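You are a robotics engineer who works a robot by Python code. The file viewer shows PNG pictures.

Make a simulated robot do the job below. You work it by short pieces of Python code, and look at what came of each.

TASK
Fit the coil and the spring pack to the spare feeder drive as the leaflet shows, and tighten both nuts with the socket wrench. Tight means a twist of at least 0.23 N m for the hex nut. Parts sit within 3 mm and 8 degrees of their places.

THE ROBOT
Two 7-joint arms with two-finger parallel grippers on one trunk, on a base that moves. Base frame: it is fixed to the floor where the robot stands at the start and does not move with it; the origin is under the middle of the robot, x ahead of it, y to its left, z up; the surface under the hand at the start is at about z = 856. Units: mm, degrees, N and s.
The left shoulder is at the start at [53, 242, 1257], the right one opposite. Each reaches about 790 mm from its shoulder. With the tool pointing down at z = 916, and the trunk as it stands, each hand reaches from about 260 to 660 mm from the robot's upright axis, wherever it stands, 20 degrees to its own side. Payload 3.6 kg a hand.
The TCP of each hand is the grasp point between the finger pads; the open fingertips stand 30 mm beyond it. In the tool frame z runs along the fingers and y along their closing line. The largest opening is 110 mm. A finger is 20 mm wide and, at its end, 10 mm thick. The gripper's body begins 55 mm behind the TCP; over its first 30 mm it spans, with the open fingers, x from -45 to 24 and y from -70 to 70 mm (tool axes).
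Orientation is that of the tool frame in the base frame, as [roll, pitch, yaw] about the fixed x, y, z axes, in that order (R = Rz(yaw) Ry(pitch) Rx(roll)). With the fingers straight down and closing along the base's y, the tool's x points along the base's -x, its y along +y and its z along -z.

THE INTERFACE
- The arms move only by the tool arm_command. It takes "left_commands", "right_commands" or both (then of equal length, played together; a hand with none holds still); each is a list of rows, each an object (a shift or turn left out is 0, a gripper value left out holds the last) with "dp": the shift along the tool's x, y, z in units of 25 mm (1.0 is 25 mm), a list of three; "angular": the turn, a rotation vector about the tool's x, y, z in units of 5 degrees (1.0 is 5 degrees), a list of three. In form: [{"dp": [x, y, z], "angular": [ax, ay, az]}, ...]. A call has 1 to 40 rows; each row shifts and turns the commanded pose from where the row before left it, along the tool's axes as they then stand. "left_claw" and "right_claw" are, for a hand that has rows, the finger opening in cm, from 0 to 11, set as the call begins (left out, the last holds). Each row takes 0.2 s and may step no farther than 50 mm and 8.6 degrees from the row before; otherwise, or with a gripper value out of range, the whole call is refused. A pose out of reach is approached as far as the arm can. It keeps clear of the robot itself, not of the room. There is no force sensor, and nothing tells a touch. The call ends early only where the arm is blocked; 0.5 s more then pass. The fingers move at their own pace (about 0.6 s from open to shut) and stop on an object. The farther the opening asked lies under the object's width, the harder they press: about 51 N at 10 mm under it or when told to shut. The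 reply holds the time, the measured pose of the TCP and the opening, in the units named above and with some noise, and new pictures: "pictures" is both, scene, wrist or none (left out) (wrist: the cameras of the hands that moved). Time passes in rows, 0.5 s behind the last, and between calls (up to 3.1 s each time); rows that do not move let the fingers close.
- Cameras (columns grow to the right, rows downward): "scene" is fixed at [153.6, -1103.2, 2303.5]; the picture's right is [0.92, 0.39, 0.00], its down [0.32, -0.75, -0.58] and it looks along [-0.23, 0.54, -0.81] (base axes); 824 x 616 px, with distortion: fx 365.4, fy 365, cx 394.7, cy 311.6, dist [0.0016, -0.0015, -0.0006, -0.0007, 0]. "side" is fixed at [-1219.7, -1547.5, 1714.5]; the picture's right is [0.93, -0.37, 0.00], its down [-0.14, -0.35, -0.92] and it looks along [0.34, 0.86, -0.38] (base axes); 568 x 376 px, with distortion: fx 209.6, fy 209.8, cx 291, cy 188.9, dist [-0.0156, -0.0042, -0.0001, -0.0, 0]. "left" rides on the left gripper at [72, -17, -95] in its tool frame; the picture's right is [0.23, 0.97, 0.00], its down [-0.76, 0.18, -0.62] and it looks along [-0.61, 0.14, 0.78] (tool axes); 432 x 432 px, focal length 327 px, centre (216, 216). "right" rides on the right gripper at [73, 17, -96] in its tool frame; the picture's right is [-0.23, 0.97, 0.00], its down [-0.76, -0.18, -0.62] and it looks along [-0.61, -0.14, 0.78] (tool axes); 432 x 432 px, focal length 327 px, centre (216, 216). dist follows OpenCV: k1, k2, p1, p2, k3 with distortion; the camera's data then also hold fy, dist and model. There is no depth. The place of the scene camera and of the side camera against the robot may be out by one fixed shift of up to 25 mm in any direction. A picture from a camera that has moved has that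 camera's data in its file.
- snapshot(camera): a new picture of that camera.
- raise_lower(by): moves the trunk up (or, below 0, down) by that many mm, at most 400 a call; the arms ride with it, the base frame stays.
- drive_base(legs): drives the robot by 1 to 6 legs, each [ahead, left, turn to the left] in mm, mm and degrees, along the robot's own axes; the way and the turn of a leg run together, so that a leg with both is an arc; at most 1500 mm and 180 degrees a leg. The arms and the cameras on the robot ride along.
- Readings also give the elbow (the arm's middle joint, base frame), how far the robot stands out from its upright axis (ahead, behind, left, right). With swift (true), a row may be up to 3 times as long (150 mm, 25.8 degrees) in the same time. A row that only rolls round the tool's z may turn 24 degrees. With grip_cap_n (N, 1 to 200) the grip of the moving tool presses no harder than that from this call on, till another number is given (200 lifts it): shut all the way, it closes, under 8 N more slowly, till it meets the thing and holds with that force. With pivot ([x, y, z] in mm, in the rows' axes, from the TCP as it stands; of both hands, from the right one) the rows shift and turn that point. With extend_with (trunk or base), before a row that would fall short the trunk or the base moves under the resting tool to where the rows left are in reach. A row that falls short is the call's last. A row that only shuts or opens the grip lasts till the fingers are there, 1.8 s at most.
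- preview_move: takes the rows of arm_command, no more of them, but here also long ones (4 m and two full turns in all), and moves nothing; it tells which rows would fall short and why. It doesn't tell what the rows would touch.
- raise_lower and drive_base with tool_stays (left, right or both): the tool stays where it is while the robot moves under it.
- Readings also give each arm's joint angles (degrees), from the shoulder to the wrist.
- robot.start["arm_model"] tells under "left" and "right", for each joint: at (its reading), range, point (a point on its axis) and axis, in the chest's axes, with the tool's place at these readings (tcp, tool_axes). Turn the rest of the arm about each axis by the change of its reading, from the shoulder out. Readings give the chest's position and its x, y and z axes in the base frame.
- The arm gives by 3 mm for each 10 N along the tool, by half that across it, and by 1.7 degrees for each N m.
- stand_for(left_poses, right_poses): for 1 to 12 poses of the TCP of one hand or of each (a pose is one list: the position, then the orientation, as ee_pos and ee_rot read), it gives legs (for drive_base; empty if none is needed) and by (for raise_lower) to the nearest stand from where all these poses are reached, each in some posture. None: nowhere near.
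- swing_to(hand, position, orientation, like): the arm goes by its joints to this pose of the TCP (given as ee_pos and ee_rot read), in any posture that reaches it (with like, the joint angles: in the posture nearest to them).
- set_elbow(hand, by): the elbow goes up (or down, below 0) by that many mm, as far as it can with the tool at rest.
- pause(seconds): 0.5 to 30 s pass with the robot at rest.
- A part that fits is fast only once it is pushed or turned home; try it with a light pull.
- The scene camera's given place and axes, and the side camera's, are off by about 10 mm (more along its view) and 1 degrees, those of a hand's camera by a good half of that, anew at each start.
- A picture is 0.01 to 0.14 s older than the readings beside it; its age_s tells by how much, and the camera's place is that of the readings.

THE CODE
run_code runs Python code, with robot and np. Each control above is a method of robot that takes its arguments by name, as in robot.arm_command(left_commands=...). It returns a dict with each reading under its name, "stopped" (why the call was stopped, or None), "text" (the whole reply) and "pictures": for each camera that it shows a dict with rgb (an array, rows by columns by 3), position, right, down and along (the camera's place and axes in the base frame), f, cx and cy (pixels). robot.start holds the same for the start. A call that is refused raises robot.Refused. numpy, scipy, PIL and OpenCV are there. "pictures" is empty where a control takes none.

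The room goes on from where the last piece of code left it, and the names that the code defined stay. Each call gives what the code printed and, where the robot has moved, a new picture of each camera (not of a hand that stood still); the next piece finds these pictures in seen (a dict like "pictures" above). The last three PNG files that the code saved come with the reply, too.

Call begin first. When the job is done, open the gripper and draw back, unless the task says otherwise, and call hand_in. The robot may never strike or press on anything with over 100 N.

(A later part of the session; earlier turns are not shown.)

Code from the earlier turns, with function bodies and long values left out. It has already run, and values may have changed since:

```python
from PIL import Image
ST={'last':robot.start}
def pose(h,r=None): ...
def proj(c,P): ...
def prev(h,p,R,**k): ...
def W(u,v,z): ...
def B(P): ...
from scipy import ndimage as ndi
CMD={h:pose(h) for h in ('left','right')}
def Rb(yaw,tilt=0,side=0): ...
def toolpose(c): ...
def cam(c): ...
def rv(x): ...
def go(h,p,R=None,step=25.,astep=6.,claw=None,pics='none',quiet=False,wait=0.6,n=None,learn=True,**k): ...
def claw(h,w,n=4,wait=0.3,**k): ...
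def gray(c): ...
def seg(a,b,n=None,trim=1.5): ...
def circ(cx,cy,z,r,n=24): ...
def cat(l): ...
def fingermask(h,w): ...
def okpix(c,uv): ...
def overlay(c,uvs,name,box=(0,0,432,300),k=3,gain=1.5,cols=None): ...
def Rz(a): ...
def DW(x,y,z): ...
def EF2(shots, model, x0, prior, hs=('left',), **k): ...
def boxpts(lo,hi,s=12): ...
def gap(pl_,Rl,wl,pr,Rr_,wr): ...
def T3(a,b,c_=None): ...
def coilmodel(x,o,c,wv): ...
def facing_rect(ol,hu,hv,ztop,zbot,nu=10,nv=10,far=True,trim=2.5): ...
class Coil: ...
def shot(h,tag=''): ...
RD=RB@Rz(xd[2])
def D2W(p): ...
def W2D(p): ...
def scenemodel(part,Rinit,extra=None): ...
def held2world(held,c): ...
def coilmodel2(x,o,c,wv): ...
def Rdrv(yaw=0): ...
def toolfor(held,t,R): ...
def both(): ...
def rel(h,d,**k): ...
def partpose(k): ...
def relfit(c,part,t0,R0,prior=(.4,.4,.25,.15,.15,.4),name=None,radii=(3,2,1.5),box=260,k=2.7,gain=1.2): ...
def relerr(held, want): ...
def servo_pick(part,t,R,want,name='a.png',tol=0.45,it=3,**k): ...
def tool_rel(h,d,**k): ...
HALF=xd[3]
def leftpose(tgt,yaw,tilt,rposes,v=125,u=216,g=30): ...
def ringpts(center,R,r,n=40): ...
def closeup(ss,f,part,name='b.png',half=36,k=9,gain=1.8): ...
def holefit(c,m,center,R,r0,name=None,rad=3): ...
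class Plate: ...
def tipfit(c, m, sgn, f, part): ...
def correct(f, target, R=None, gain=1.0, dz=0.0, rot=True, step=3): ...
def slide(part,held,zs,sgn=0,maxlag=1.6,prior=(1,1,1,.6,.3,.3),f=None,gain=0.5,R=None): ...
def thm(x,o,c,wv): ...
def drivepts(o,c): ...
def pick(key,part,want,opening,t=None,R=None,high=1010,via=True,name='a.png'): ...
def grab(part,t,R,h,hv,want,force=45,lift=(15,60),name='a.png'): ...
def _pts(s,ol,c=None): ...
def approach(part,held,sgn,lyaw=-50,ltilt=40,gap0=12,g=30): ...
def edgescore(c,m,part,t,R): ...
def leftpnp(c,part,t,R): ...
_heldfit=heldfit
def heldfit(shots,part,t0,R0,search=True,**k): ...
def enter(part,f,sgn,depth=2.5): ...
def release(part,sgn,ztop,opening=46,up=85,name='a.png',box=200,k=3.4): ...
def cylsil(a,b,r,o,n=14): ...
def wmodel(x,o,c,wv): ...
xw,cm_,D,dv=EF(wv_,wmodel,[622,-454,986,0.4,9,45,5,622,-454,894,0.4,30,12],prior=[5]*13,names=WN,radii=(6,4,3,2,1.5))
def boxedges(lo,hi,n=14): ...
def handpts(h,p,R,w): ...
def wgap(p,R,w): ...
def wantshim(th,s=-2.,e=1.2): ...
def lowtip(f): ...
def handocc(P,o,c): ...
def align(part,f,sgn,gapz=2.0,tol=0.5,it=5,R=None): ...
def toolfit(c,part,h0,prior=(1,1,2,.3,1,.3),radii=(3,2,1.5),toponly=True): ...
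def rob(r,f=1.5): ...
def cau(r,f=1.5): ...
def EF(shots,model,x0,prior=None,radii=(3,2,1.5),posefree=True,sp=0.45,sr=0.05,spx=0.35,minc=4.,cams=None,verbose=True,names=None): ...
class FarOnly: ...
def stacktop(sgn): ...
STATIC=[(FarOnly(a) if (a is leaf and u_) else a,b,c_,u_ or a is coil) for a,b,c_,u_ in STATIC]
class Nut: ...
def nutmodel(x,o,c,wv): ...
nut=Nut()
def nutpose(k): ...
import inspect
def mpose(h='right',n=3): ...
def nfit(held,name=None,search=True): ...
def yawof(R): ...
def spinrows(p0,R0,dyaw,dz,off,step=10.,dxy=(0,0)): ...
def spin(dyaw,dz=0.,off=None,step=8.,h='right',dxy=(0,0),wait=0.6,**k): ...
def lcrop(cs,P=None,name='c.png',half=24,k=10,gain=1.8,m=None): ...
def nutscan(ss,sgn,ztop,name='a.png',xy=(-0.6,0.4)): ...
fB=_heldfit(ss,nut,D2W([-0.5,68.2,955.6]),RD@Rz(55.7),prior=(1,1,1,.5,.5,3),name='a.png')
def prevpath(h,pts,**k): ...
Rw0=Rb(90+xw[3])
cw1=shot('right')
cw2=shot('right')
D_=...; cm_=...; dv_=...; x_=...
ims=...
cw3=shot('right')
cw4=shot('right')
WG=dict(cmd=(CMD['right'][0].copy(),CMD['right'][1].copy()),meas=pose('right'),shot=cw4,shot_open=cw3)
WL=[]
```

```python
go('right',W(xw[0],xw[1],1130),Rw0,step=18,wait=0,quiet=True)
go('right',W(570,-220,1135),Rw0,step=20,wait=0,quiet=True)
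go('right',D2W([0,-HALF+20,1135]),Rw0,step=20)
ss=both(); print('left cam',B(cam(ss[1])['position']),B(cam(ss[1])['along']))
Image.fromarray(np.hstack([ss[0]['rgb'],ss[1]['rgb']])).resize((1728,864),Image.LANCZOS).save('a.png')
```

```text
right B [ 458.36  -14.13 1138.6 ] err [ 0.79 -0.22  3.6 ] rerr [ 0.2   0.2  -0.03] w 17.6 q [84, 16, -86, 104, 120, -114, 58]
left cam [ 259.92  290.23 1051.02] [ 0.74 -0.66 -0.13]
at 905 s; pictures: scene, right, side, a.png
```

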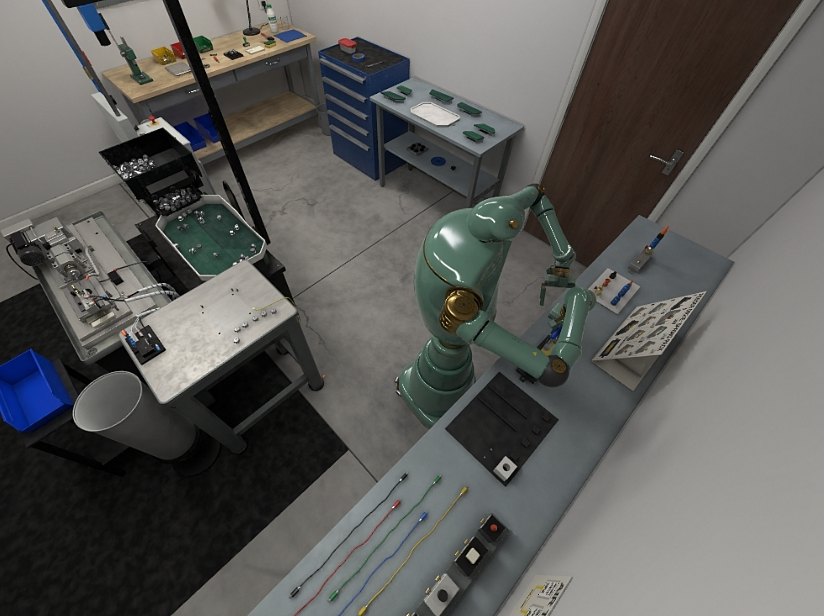

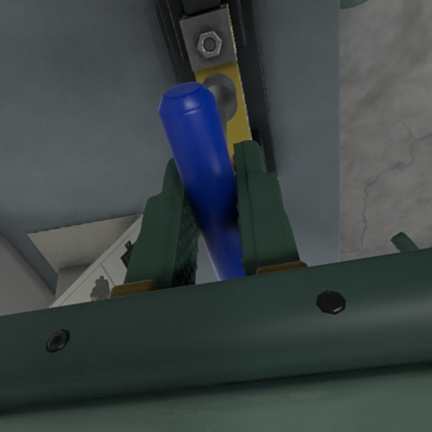

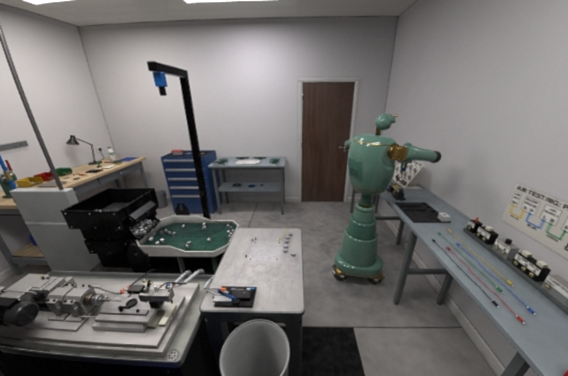

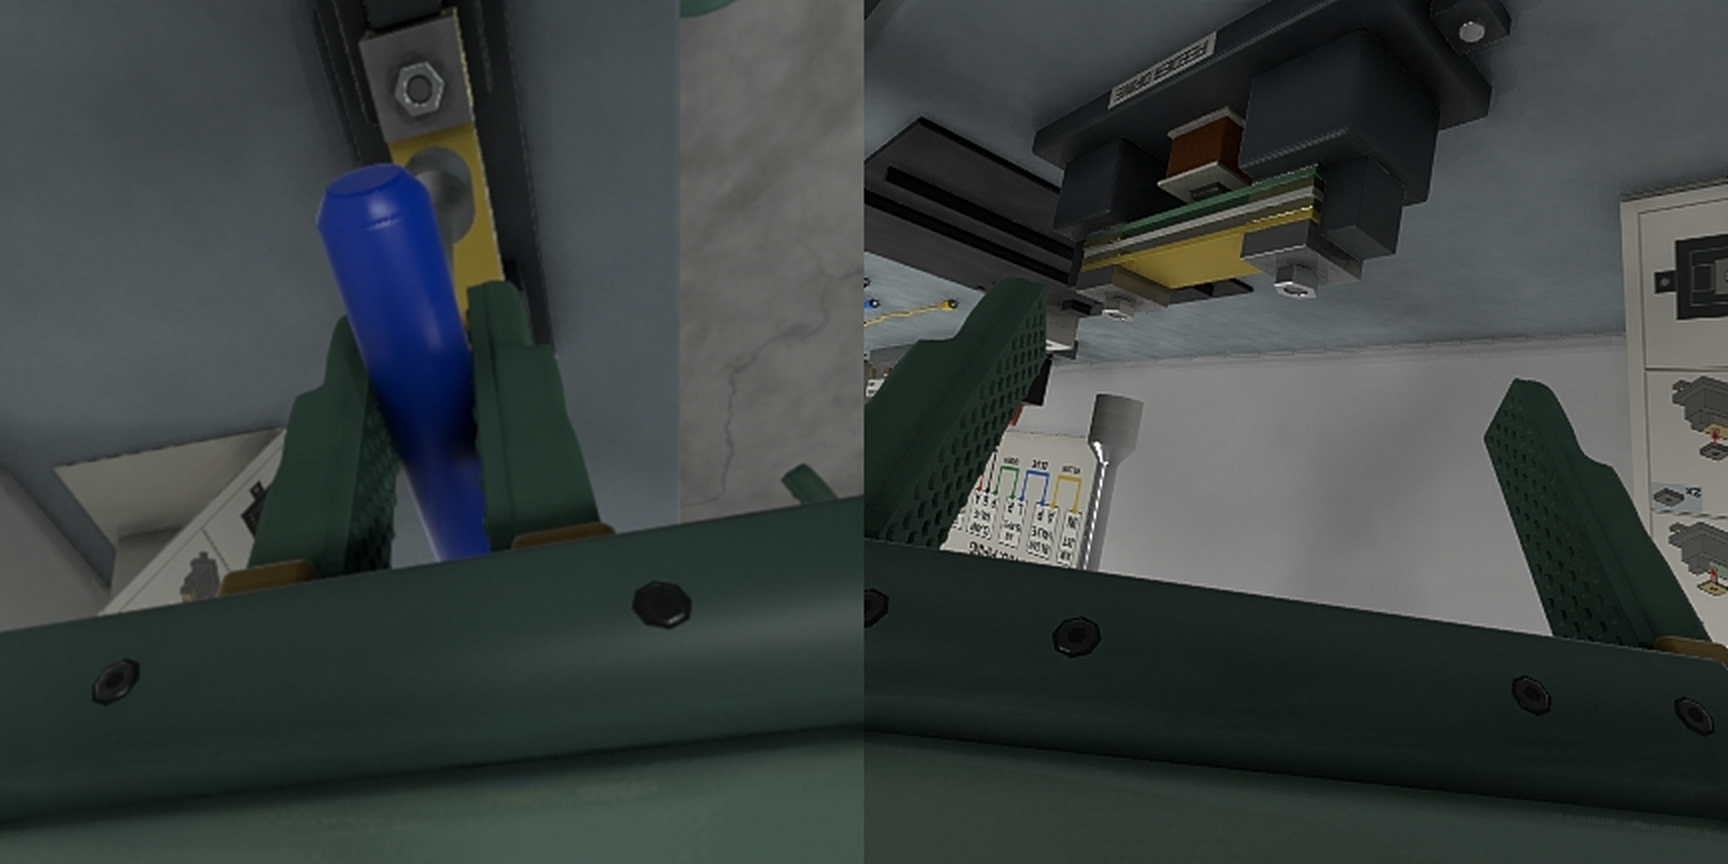

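```python
ml=cam(ss[1]); mouth=ml['position']+ml['along']*215
dh=-ml['along'].copy(); dh[2]=0; dh/=np.linalg.norm(dh)
axis=np.cross([0,0,-1.],dh); Rt=rv(axis*48)@Rw0; pt=mouth-132*Rt[:,2]; print(B(mouth),B(pt),B(Rt[:,2]))
print(gap(*CMD['left'],110,pt,Rt,18))
r=prev('right',pt,Rt)
if 'every row' in r['text']:
    go('right',pt,Rt,step=15,astep=4)
    cs1=shot('left'); cs1['rp']=toolpose(shot('right'))
    u,v=proj(cam(cs1),mouth); print(u,v)
    x0=int(u-40);y0=int(v-40)
    Image.fromarray(np.clip(cs1['rgb'][y0:y0+80,x0:x0+80].astype(float)*1.8,0,255).astype(np.uint8)).resize((960,960),Image.BICUBIC).save('a.png')
```

```text
[ 419.18  148.39 1023.75] [ 492.43   83.15 1112.08] [-0.55  0.49 -0.67]
142.67033578526508
every row is in reach
right B [ 491.74   83.04 1116.7 ] err [-0.69 -0.11  4.62] rerr [ 0.07 -0.1   0.09] w 17.6 q [60, 10, -59, 73, 124, -95, 12]
215.33204036155135 215.4682674398411
at 910 s; pictures: scene, right, side, a.png
```

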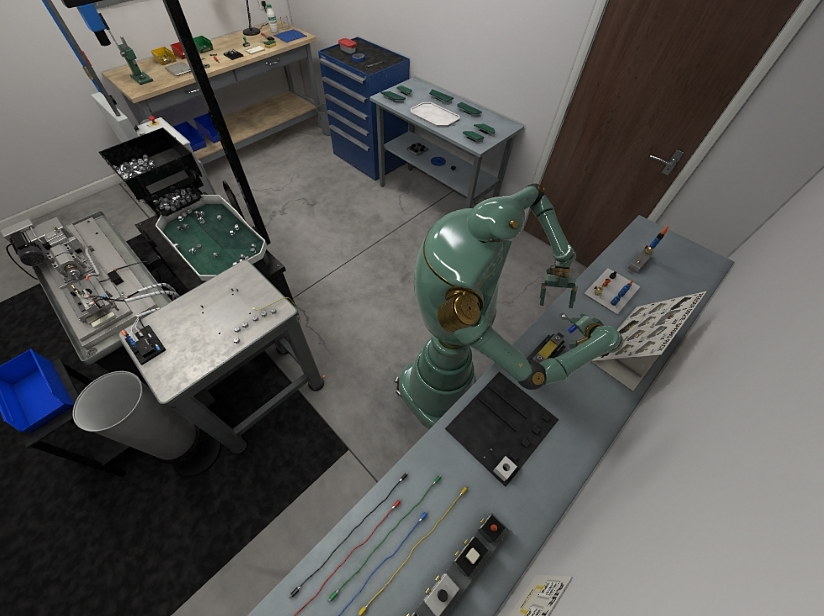

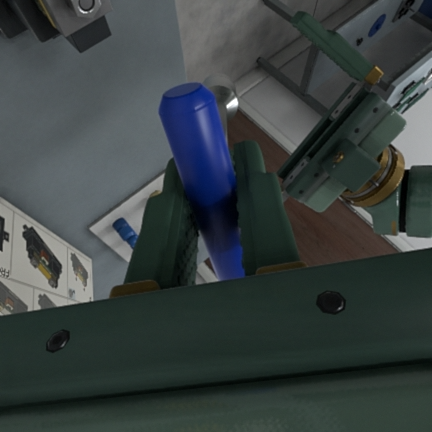

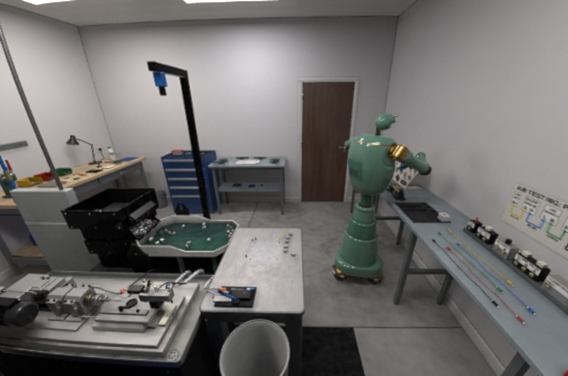

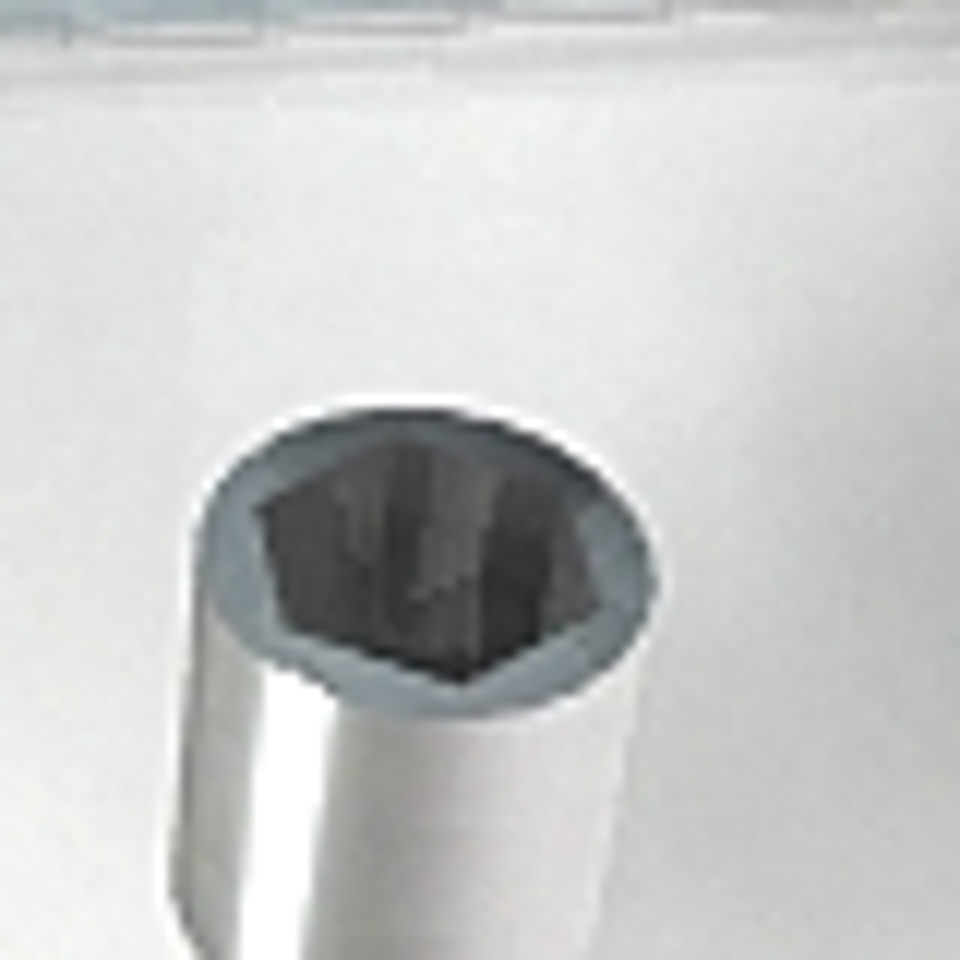

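```python
SV=[cs1]
for a in (75,-75):
    go('right',pt,Rt@rv([0,0,a]),astep=8,learn=False,quiet=True)
    c=shot('left'); c['rp']=toolpose(shot('right')); SV.append(c)
px=np.array([(255,513),(400,438),(582,505),(603,610),(463,686),(283,628)])/12.+175-0.5
m=cam(cs1); p_,R_=cs1['rp']
def ray(m,uv):
    d=m['along']+(uv[0]-m['cx'])/m['f']*m['right']+(uv[1]-m['cy'])/m['f']*m['down']; return d/np.linalg.norm(d)
print(m.keys())
for L in (130,132,134):
    Q=[]
    for uv in px:
        o=R_.T@(m['position']-p_); d=R_.T@ray(m,uv); Q.append(o+d*(L-o[2])/d[2])
    Q=np.array(Q); c0=Q.mean(0); print(L,c0,np.linalg.norm(Q-c0,axis=1).round(2),np.degrees(np.arctan2(Q[:,1]-c0[1],Q[:,0]-c0[0])).round(1))
ims=[Image.fromarray(np.clip(c['rgb'][190:262,180:245].astype(float)*1.6,0,255).astype(np.uint8)).resize((65*8,72*8),Image.BICUBIC) for c in SV]
Image.fromarray(np.hstack([np.array(i) for i in ims])).save('a.png')
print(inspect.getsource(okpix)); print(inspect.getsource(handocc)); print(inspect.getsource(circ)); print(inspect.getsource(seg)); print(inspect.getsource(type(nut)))
```

```text
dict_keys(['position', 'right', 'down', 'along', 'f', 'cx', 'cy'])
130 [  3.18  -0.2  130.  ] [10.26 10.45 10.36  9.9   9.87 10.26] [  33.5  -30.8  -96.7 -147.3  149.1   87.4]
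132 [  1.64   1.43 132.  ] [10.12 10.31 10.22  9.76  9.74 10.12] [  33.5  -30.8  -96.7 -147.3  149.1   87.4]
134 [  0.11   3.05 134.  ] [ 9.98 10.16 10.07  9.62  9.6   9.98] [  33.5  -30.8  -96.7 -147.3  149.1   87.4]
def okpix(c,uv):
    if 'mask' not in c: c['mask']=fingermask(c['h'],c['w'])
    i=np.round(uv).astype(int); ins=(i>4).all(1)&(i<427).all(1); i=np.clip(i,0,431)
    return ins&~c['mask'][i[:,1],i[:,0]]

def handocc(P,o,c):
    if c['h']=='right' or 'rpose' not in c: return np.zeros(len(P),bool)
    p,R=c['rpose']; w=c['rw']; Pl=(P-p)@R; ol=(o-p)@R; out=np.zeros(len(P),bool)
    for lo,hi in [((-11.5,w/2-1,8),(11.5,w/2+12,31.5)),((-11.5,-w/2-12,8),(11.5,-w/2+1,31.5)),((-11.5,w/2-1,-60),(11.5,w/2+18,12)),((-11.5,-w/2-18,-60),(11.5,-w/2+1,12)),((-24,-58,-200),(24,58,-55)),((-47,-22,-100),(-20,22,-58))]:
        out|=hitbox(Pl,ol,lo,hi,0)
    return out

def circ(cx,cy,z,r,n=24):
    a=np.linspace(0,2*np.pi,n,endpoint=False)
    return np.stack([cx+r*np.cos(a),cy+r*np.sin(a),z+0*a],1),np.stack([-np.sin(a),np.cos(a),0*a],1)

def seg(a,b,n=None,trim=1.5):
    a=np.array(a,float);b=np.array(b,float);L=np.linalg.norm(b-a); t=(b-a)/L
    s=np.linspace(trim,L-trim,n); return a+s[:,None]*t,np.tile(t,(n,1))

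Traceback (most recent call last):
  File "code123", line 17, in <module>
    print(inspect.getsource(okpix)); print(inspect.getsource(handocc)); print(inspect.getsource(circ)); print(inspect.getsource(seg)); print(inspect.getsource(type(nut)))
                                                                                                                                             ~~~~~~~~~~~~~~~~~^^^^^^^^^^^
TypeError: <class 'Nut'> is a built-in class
at 917 s; pictures: scene, right, side, a.png
```

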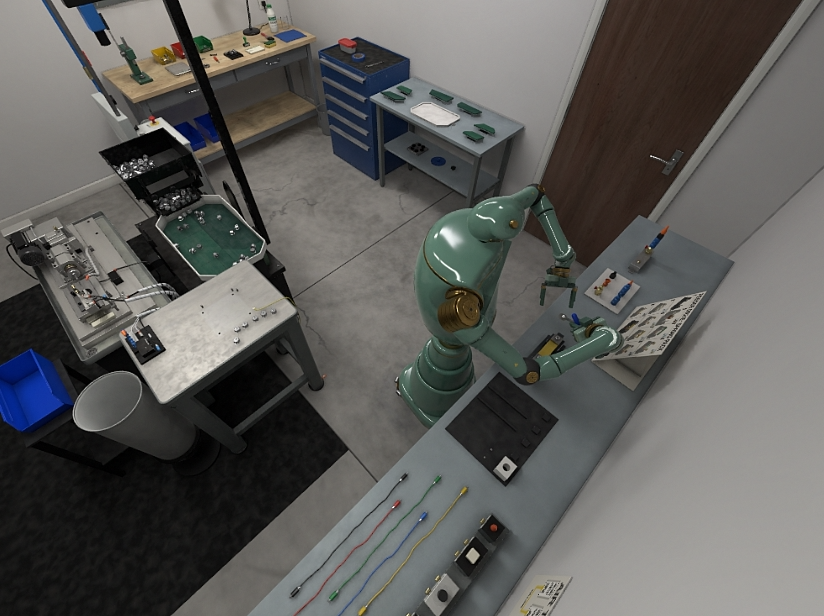

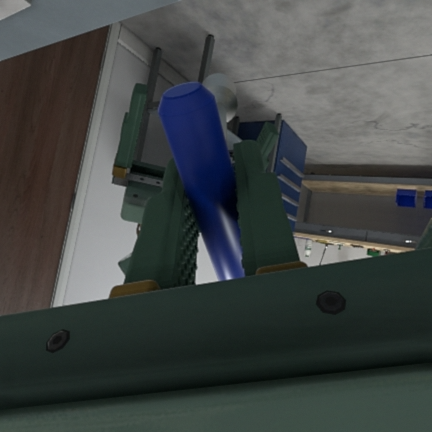

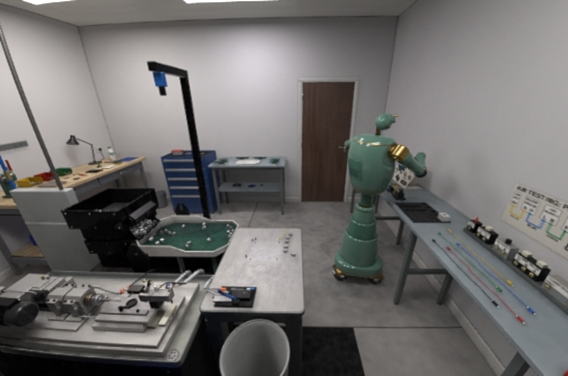

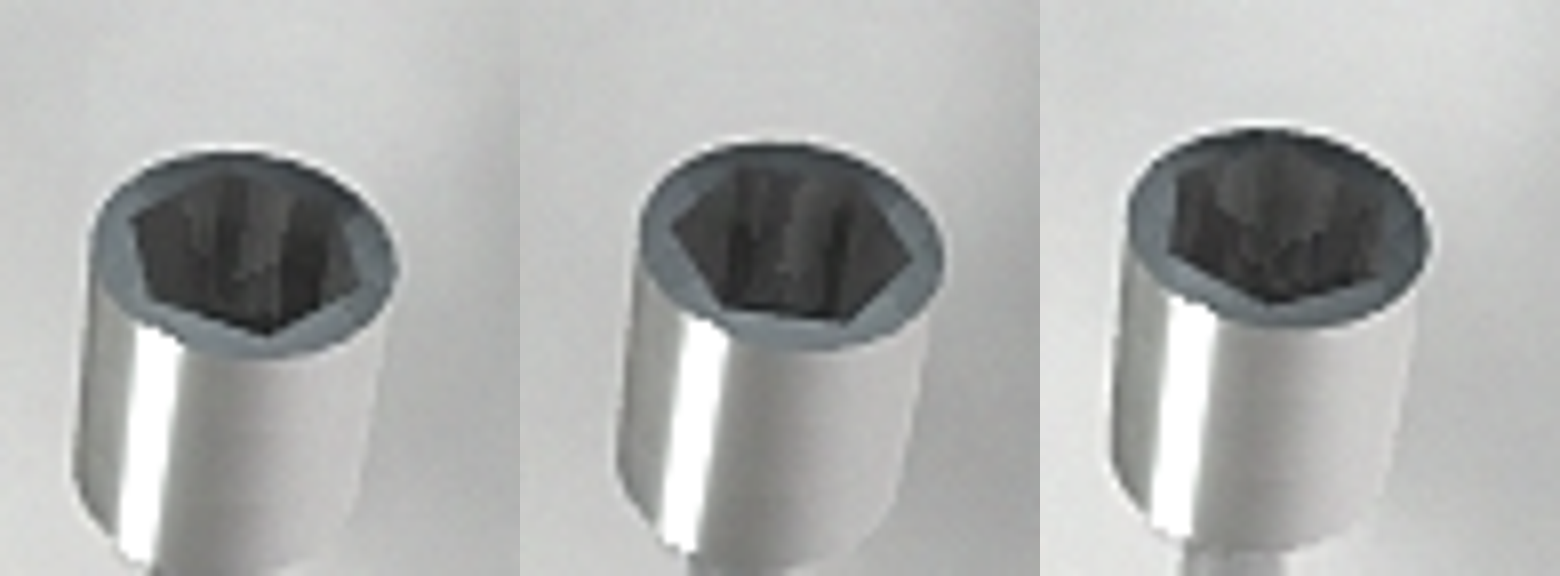

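```python
def hexpts(af,phi,z,n=4,trim=1.5):
    r=af/np.sqrt(3); C=[np.array([r*np.cos(np.radians(phi+60*i)),r*np.sin(np.radians(phi+60*i)),z]) for i in range(7)]
    return cat([seg(C[i],C[i+1],n,trim) for i in range(6)])
def smodel(x,o,c,wv):
    cx,cy,L,ax_,ay_,Ro_,af,phi,rs=x
    p,R=c['rp']; Rs=R@rv([ax_,ay_,0]); t=p+R@np.array([cx,cy,L]); ol=Rs.T@(o-t)
    Ps=[circ(0,0,0,Ro_,36),hexpts(af,phi,0),cylsil([0,0,-2],[0,0,-20],Ro_,ol,8),cylsil([0,0,-50],[0,0,-95],rs,ol,12)]
    P,T=cat(Ps); vis=np.ones(len(P),bool)
    return P@Rs.T+t,T@Rs.T,vis
xs,cm_,D_,dv_=EF(SV,smodel,[1.6,1.4,132,0,0,12.5,17.6,30,5],prior=[3,3,3,1,1,.5,.5,3,.2],radii=(3,2,1.5,1.2),names='cx cy L ax ay Ro af phi rs'.split(),sp=0.8); print(dv_.round(2))
ims=[overlay(c,[proj(m,smodel(xs,m['position'],c,True)[0][d[0]])],None,box=(175,190,250,290),k=7,gain=1.4) for c,m,d in zip(SV,cm_,D_)]
Image.fromarray(np.hstack(ims)).save('a.png')
print(STATIC)
```

```text
n [85, 87, 87] med px 0.081
cx=1.02(0.51)  cy=2.21(0.51)  L=133.78(0.64)  ax=-0.61(0.07)  ay=0.46(0.08)  Ro=12.39(0.05)  af=17.29(0.10)  phi=30.19(0.82)  rs=4.86(0.04)
[[ 0.24 -0.09 -0.49  0.   -0.   -0.  ]
 [ 0.58  1.02  0.31  0.01 -0.01 -0.01]
 [ 0.84 -0.06  0.45  0.   -0.02 -0.01]]
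[(<Coil object at 0x7fbfd5d24ec0>, array([ 433.75, -147.  ,  896.7 ]), array([[ 0.92,  0.38,  0.  ],
       [-0.38,  0.92,  0.  ],
       [ 0.  ,  0.  ,  1.  ]]), True), (<Plate object at 0x7fbfd5d25550>, array([ 433.86, -147.05,  915.79]), array([[ 0.92,  0.38,  0.  ],
       [-0.38,  0.92, -0.  ],
       [-0.  ,  0.  ,  1.  ]]), False), (<Plate object at 0x7fbfd5c77250>, array([460.22, -84.93, 920.5 ]), array([[ 0.92,  0.38, -0.  ],
       [-0.38,  0.92,  0.  ],
       [ 0.  ,  0.  ,  1.  ]]), False), (<Plate object at 0x7fbfd5c77250>, array([ 407.47, -210.59,  920.16]), array([[ 0.92,  0.38, -0.  ],
       [-0.38,  0.92, -0.  ],
       [-0.  ,  0.  ,  1.  ]]), False), (<Plate object at 0x7fbfd5d25550>, array([ 433.69, -147.38,  924.46]), array([[ 0.92,  0.39, -0.  ],
       [-0.39,  0.92, -0.  ],
       [ 0.  ,  0.  ,  1.  ]]), False), (<Plate object at 0x7fbfd5c77250>, array([460.57, -84.3 , 929.69]), array([[ 0.92,  0.39, -0.  ],
       [-0.39,  0.92, -0.  ],
       [ 0.  ,  0.  ,  1.  ]]), False), (<Plate object at 0x7fbfd5c77250>, array([ 408.13, -209.81,  929.6 ]), array([[ 0.92,  0.38, -0.  ],
       [-0.38,  0.92, -0.01],
       [ 0.  ,  0.01,  1.  ]]), False), (<FarOnly object at 0x7fbfd5d24980>, array([ 434.17, -146.55,  933.74]), array([[ 0.92,  0.38, -0.  ],
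       [-0.38,  0.92, -0.  ],
       [ 0.  ,  0.  ,  1.  ]]), True), (<Plate object at 0x7fbfd5c76fd0>, array([460.41, -84.27, 945.79]), array([[ 0.92,  0.39,  0.  ],
       [-0.39,  0.92,  0.01],
       [ 0.  , -0.01,  1.  ]]), True), (<Plate object at 0x7fbfd5c76fd0>, array([ 407.84, -209.55,  946.07]), array([[ 0.92,  0.39,  0.  ],
       [-0.39,  0.92, -0.  ],
       [-0.  , -0.  ,  1.  ]]), True)]
at 917 s; pictures: a.png
```

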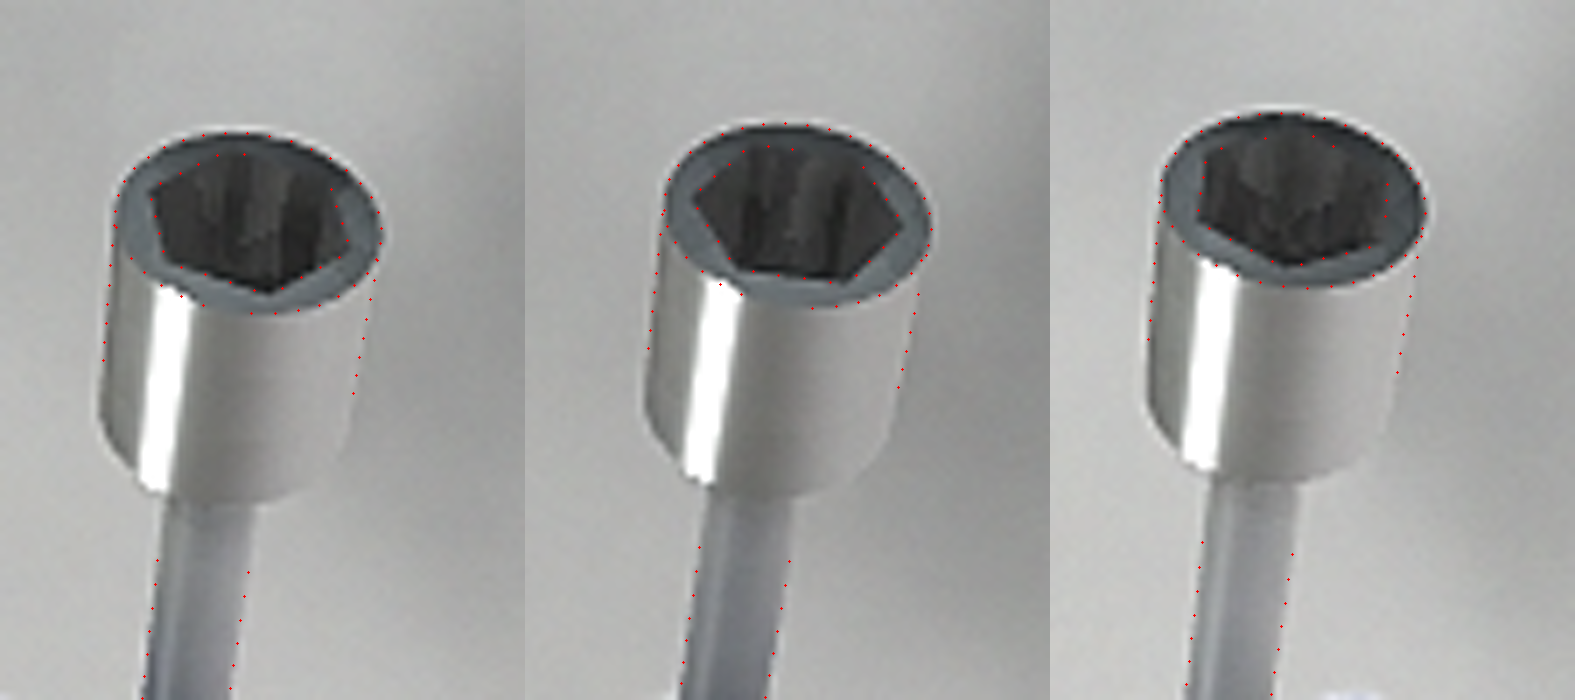

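```python
class Socket:
    th=0.; holes=[0]; Ro=12.45; rs=4.9; H=24.
    def box(s): return (-11,-11,0),(11,11,30)
    def pts(s,ol,c=None):
        L=[];vis=[]; right=(c is not None and c['h']=='right'); d=ol[:2]/np.linalg.norm(ol[:2])
        P,T=circ(0,0,0,s.Ro,48); L.append((P,T)); vis+=list(P[:,:2]@d>3.5)
        P,T=cylsil([0,0,2],[0,0,s.H-2],s.Ro,ol,12); L.append((P,T)); vis+=[True]*len(P)
        P,T=cylsil([0,0,45],[0,0,95],s.rs,ol,12); L.append((P,T)); vis+=[not right]*len(P)
        P,T=cat(L); vis=np.array(vis)
        if right:
            # the T-handle hides one side
            for i,p in enumerate(P):
                k=np.linspace(0,1,60)[:,None]; Q=p+(ol-p)*k
                if ((np.hypot(Q[:,1],Q[:,2]-131.5)<10.3)&(np.abs(Q[:,0])<47)).any(): vis[i]=False
        return P,T,vis
sock=Socket()
hw=(np.array([1.05,1.75,134.0]),rv([xs[3],xs[4],0])@np.diag([1.,-1,-1]))
ALPHA={1:56.5,-1:30.6}
def sockR(sgn,yaw):
    # socket rotation matching the nut's flats with the tool yaw nearest to yaw
    best=None
    for k in range(6):
        R=RD@Rz(ALPHA[sgn]+60*k); Rt=R@hw[1].T; e=abs((yawof(Rt)-yaw+180)%360-180)
        if best is None or e<best[0]: best=(e,R)
    return best[1]
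Rs=sockR(1,117); pS,RtS=toolfor(hw,D2W([0,HALF,955.5+70]),Rs); print(B(pS),yawof(RtS))
go('right',pt,Rt,astep=8,learn=False,quiet=True,wait=0)
r=prev('right',pS,RtS)
go('right',pS,RtS,step=15,astep=4)
ss=both()
Image.fromarray(np.hstack([ss[0]['rgb'],ss[1]['rgb']])).resize((1728,864),Image.LANCZOS).save('b.png')
```

```text
[ 456.99  101.96 1159.52] 116.93240759876674
every row is in reach
right B [ 456.32  101.25 1162.5 ] err [-0.67 -0.72  2.98] rerr [0.03 0.03 0.26] w 17.6 q [84, -6, -81, 75, 120, -120, 26]
at 924 s; pictures: scene, right, side, b.png
```

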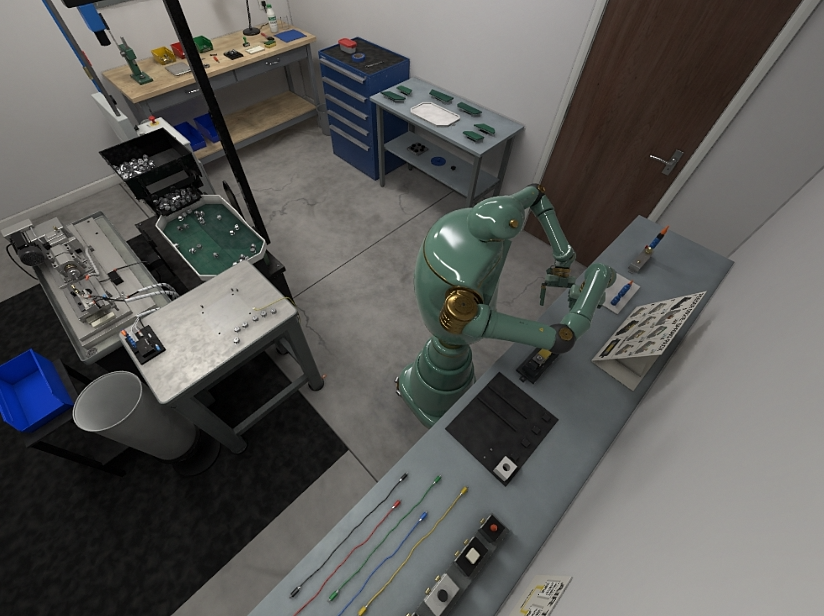

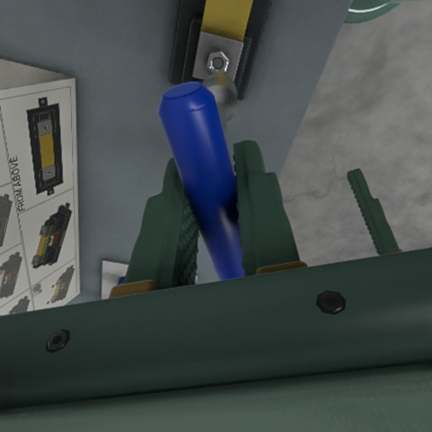

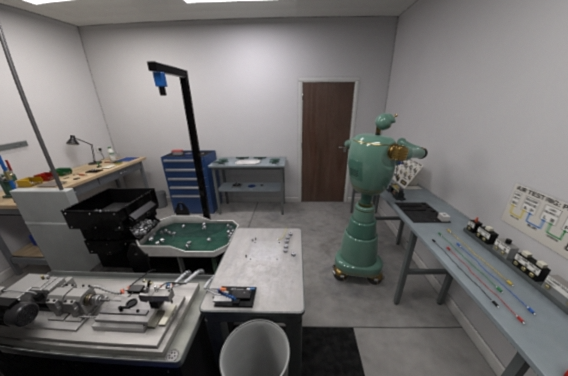

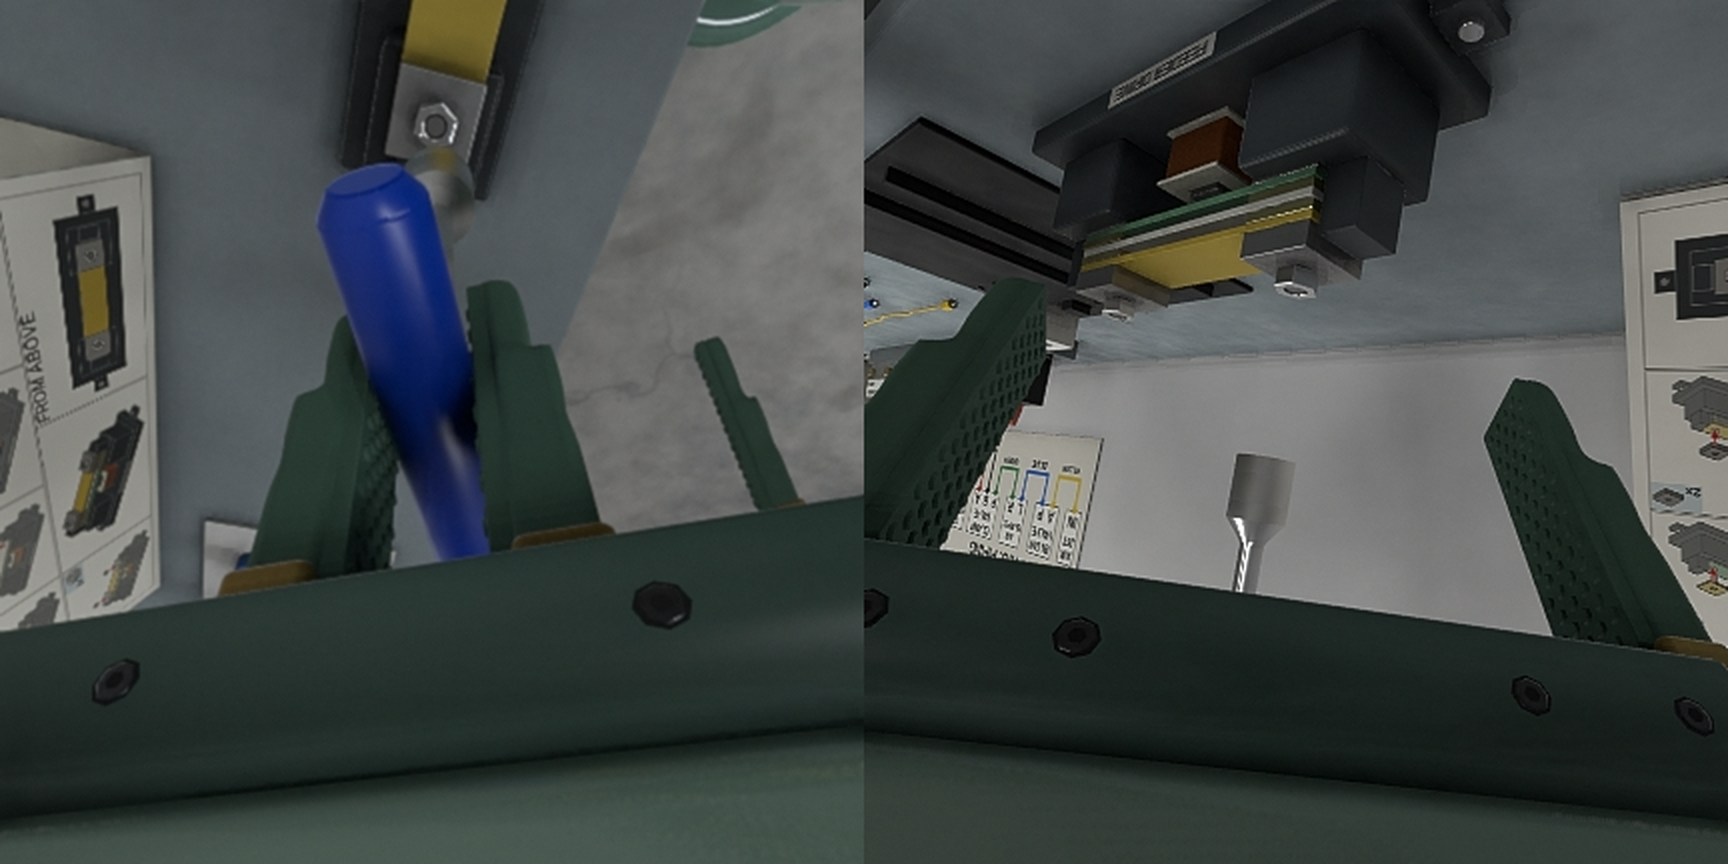

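```python
im=ss[0]['rgb'].astype(int); HM=ndi.binary_dilation(ndi.binary_opening((im[...,2]-np.maximum(im[...,0],im[...,1])>25),iterations=2),iterations=4)
HM[:,:150]=False
def wboth():
    s=both(); s[0]['mask']=fingermask('right',s[0]['w'])|HM; return s
ss[0]['mask']=fingermask('right',ss[0]['w'])|HM
fB2=_heldfit(ss,nut,fB['t'],fB['R'],prior=(1,1,1,.2,.2,3),name='b.png',box=100,k=7)
STATIC0=list(STATIC)
STATIC.append((nut,(fB['t']+fB2['t'])/2,RD@Rz(56.5),True)); STATIC.append((nut,D2W([-0.7,-67.0,955.5]),RD@Rz(30.6),False))
go('right',pS+[0,0,-58-3],RtS,step=12,learn=False)
ss=wboth()
def wfit(ss,name='a.png',prior=(1.5,1.5,1.5,.3,.3,.05)):
    t0,R0=held2world(hw,ss[0])
    return _heldfit(ss,sock,t0,R0,prior=prior,name=name,box=130,k=6,radii=(3,2,1.5,1.2),sp=0.7,sr=0.08)
fw=wfit(ss); print(fw['held'][0], 'nut',W2D(STATIC[-2][1]))
```

```text
part [ -0.62  68.63 955.79] rot [ 0.43 -0.02 56.95] n [99, 255] dv [[-0.0, 0.5, -0.3], [0.3, 0.2, -0.1]]
right B [ 457.77  101.65 1102.6 ] err [ 0.78 -0.31  4.08] rerr [0.03 0.03 0.26] w 17.6 q [76, -6, -83, 74, 110, -114, 22]
part [ -1.27  68.43 967.82] rot [ -0.    -0.02 -63.29] n [63, 270] dv [[-1.1, 0.4, -0.4], [0.5, -0.2, -0.6]]
[  0.99   1.2  133.43] nut [ -0.4   68.4  955.67]
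at 926 s; pictures: scene, right, side, b.png, a.png
```

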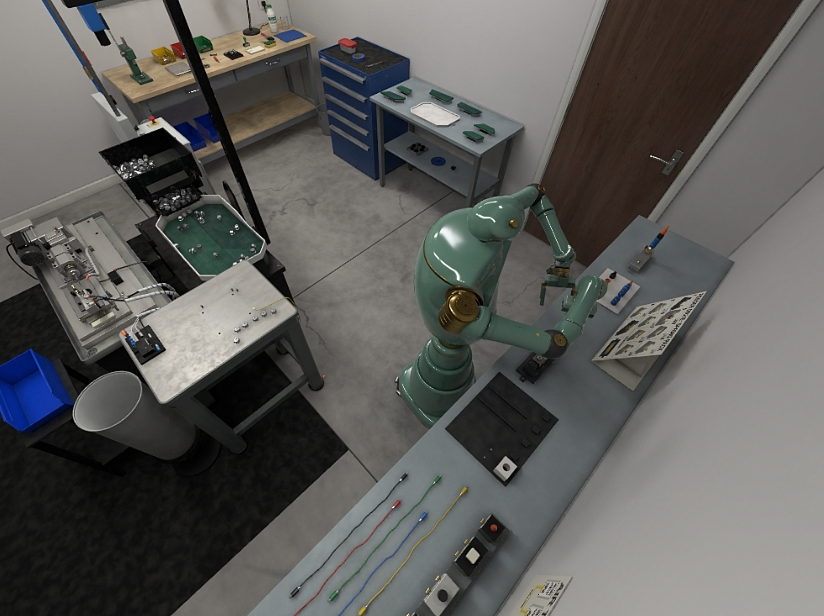

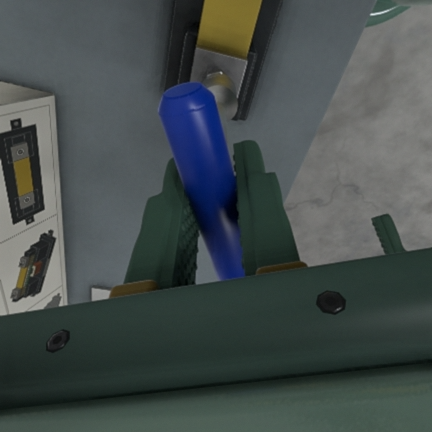

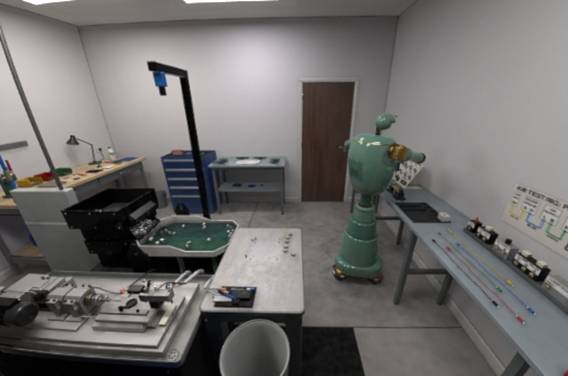

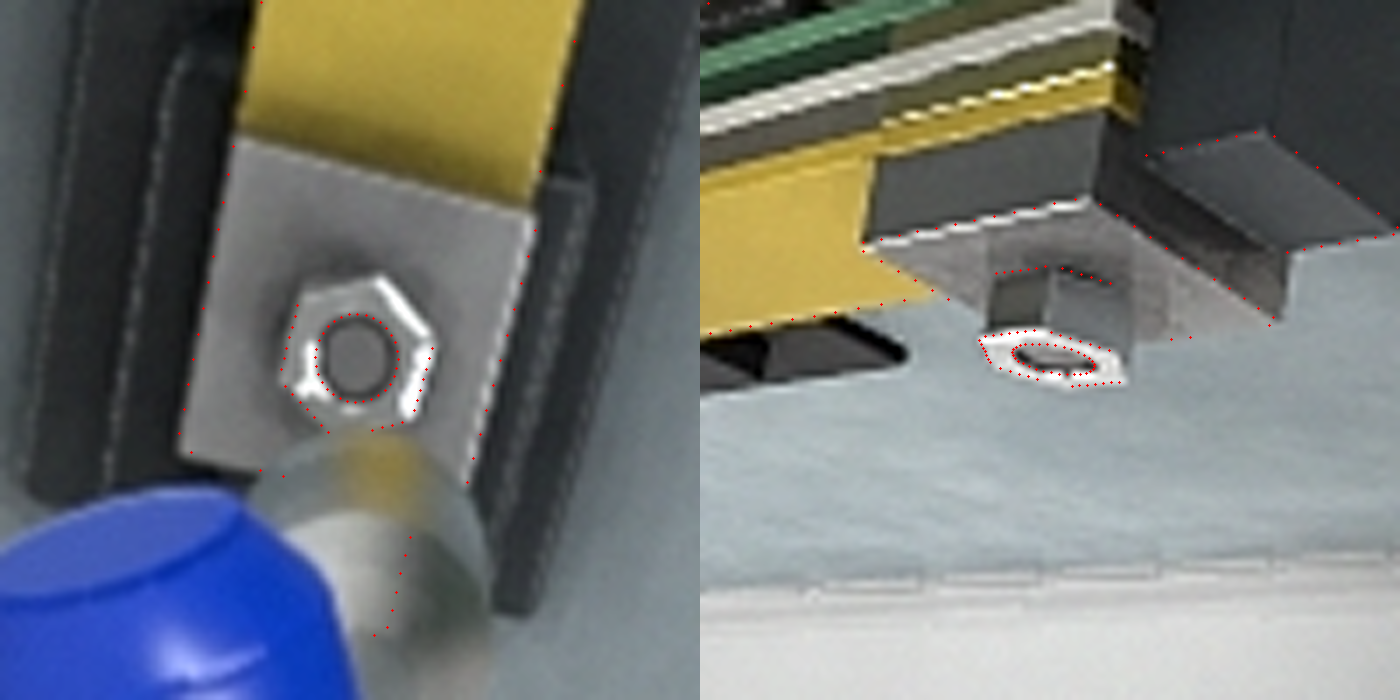

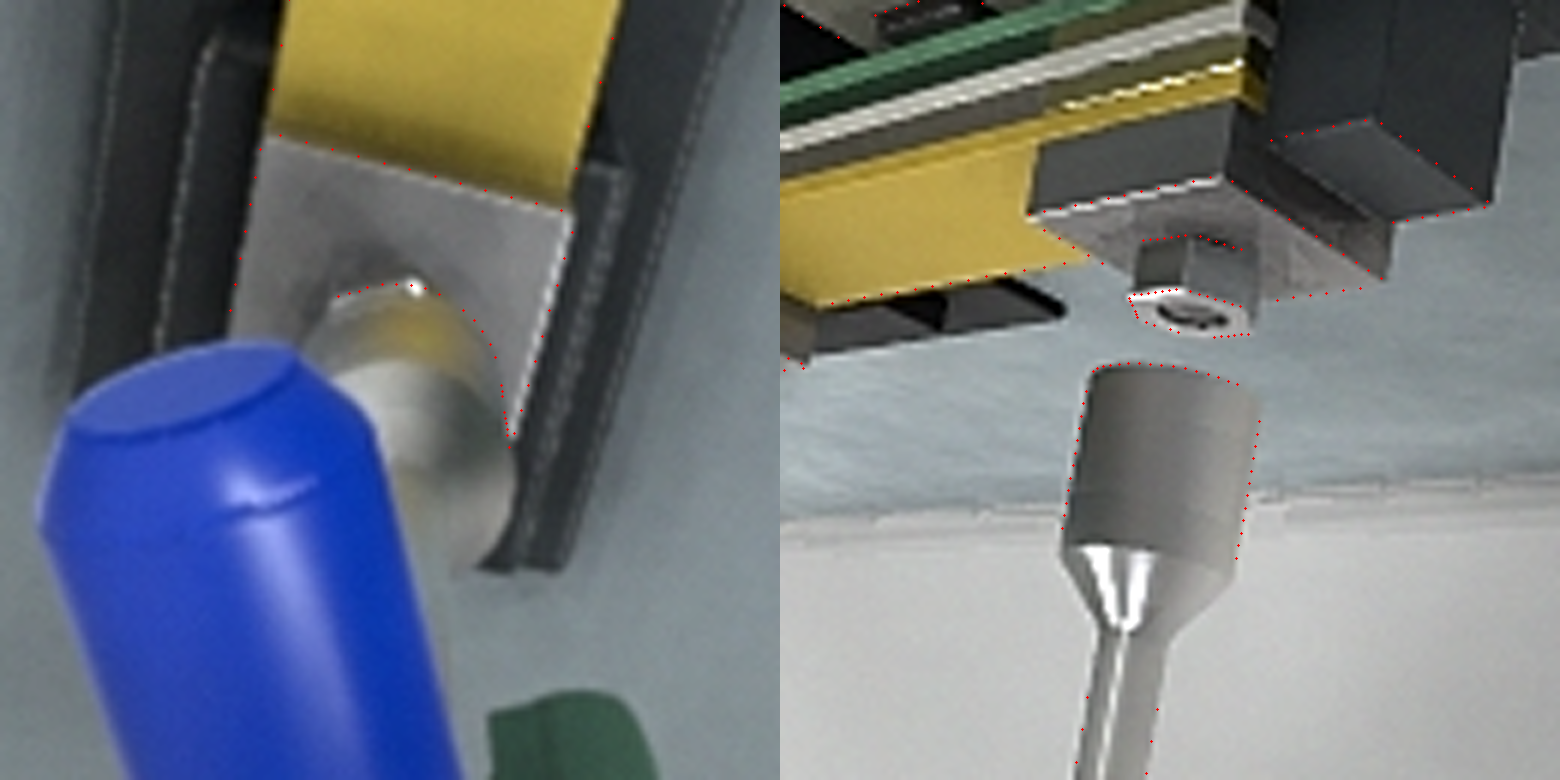

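```python
hw=(np.array([1.0,1.45,133.6]),hw[1])
p0,R0=CMD['right']; print([int(gap(*CMD['left'],110,p0-[0,0,20],Rz(a)@R0,18)) for a in range(-150,200,20)])
spin(180,off=hw[0],step=8)
def walign(sgn,ztop,gapz=2.0,tol=0.35,it=6,nxy=None,Rs=None):
    nxy=W2D(STATIC[-2 if sgn>0 else -1][1])[:2] if nxy is None else nxy
    for i in range(it+1):
        ss=wboth(); f=wfit(ss); q=W2D(f['t'])-[nxy[0],nxy[1],ztop]; print('   off',q,'held',f['held'][0])
        if (np.abs(q[:2]).max()<tol and q[2]<gapz+1) or i==it: break
        big_=q[2]>gapz+3; g=1.0 if big_ else 0.7
        rel('right',[-g*q[0],-g*q[1],(gapz-q[2])*g],step=3,quiet=True)
    return ss,f
ss,fw=walign(1,955.6,gapz=2.5)
```

```text
[67, 69, 84, 83, 85, 83, 89, 97, 101, 98, 96, 86, 85, 86, 84, 89, 82, 72]
yaw cmd -63.1 axis cmd [  0.24  68.05 964.9 ] meas [ -1.81  68.59 968.09] rerr [-0.16  0.28  0.16] w 17.6 q [63, -11, -63, 71, 105, -139, -151]
part [ -2.08  67.44 967.97] rot [  0.08   0.61 116.69] n [76, 265] dv [[-1.2, -0.9, -2.0], [0.7, 0.4, -0.2]]
   off [-1.68 -0.96 12.37] held [  1.34   1.45 132.  ]
part [ -0.54  67.   958.16] rot [ -0.03   0.71 116.68] n [74, 247] dv [[-0.8, -0.4, -2.3], [0.9, 0.2, -0.6]]
   off [-0.14 -1.4   2.56] held [  1.07   1.46 131.47]
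part [  0.09  67.68 957.28] rot [ -0.03   0.66 116.67] n [74, 242] dv [[-0.7, -0.2, -2.3], [0.8, 0.2, -0.5]]
   off [ 0.49 -0.72  1.68] held [  0.78   1.49 132.13]
part [ -0.43  68.72 958.39] rot [  0.02   0.64 116.64] n [73, 244] dv [[-0.4, -0.0, -2.2], [0.5, 0.2, -0.5]]
   off [-0.03  0.33  2.79] held [  0.62   1.47 132.7 ]
at 935 s; pictures: scene, right, side, a.png
```

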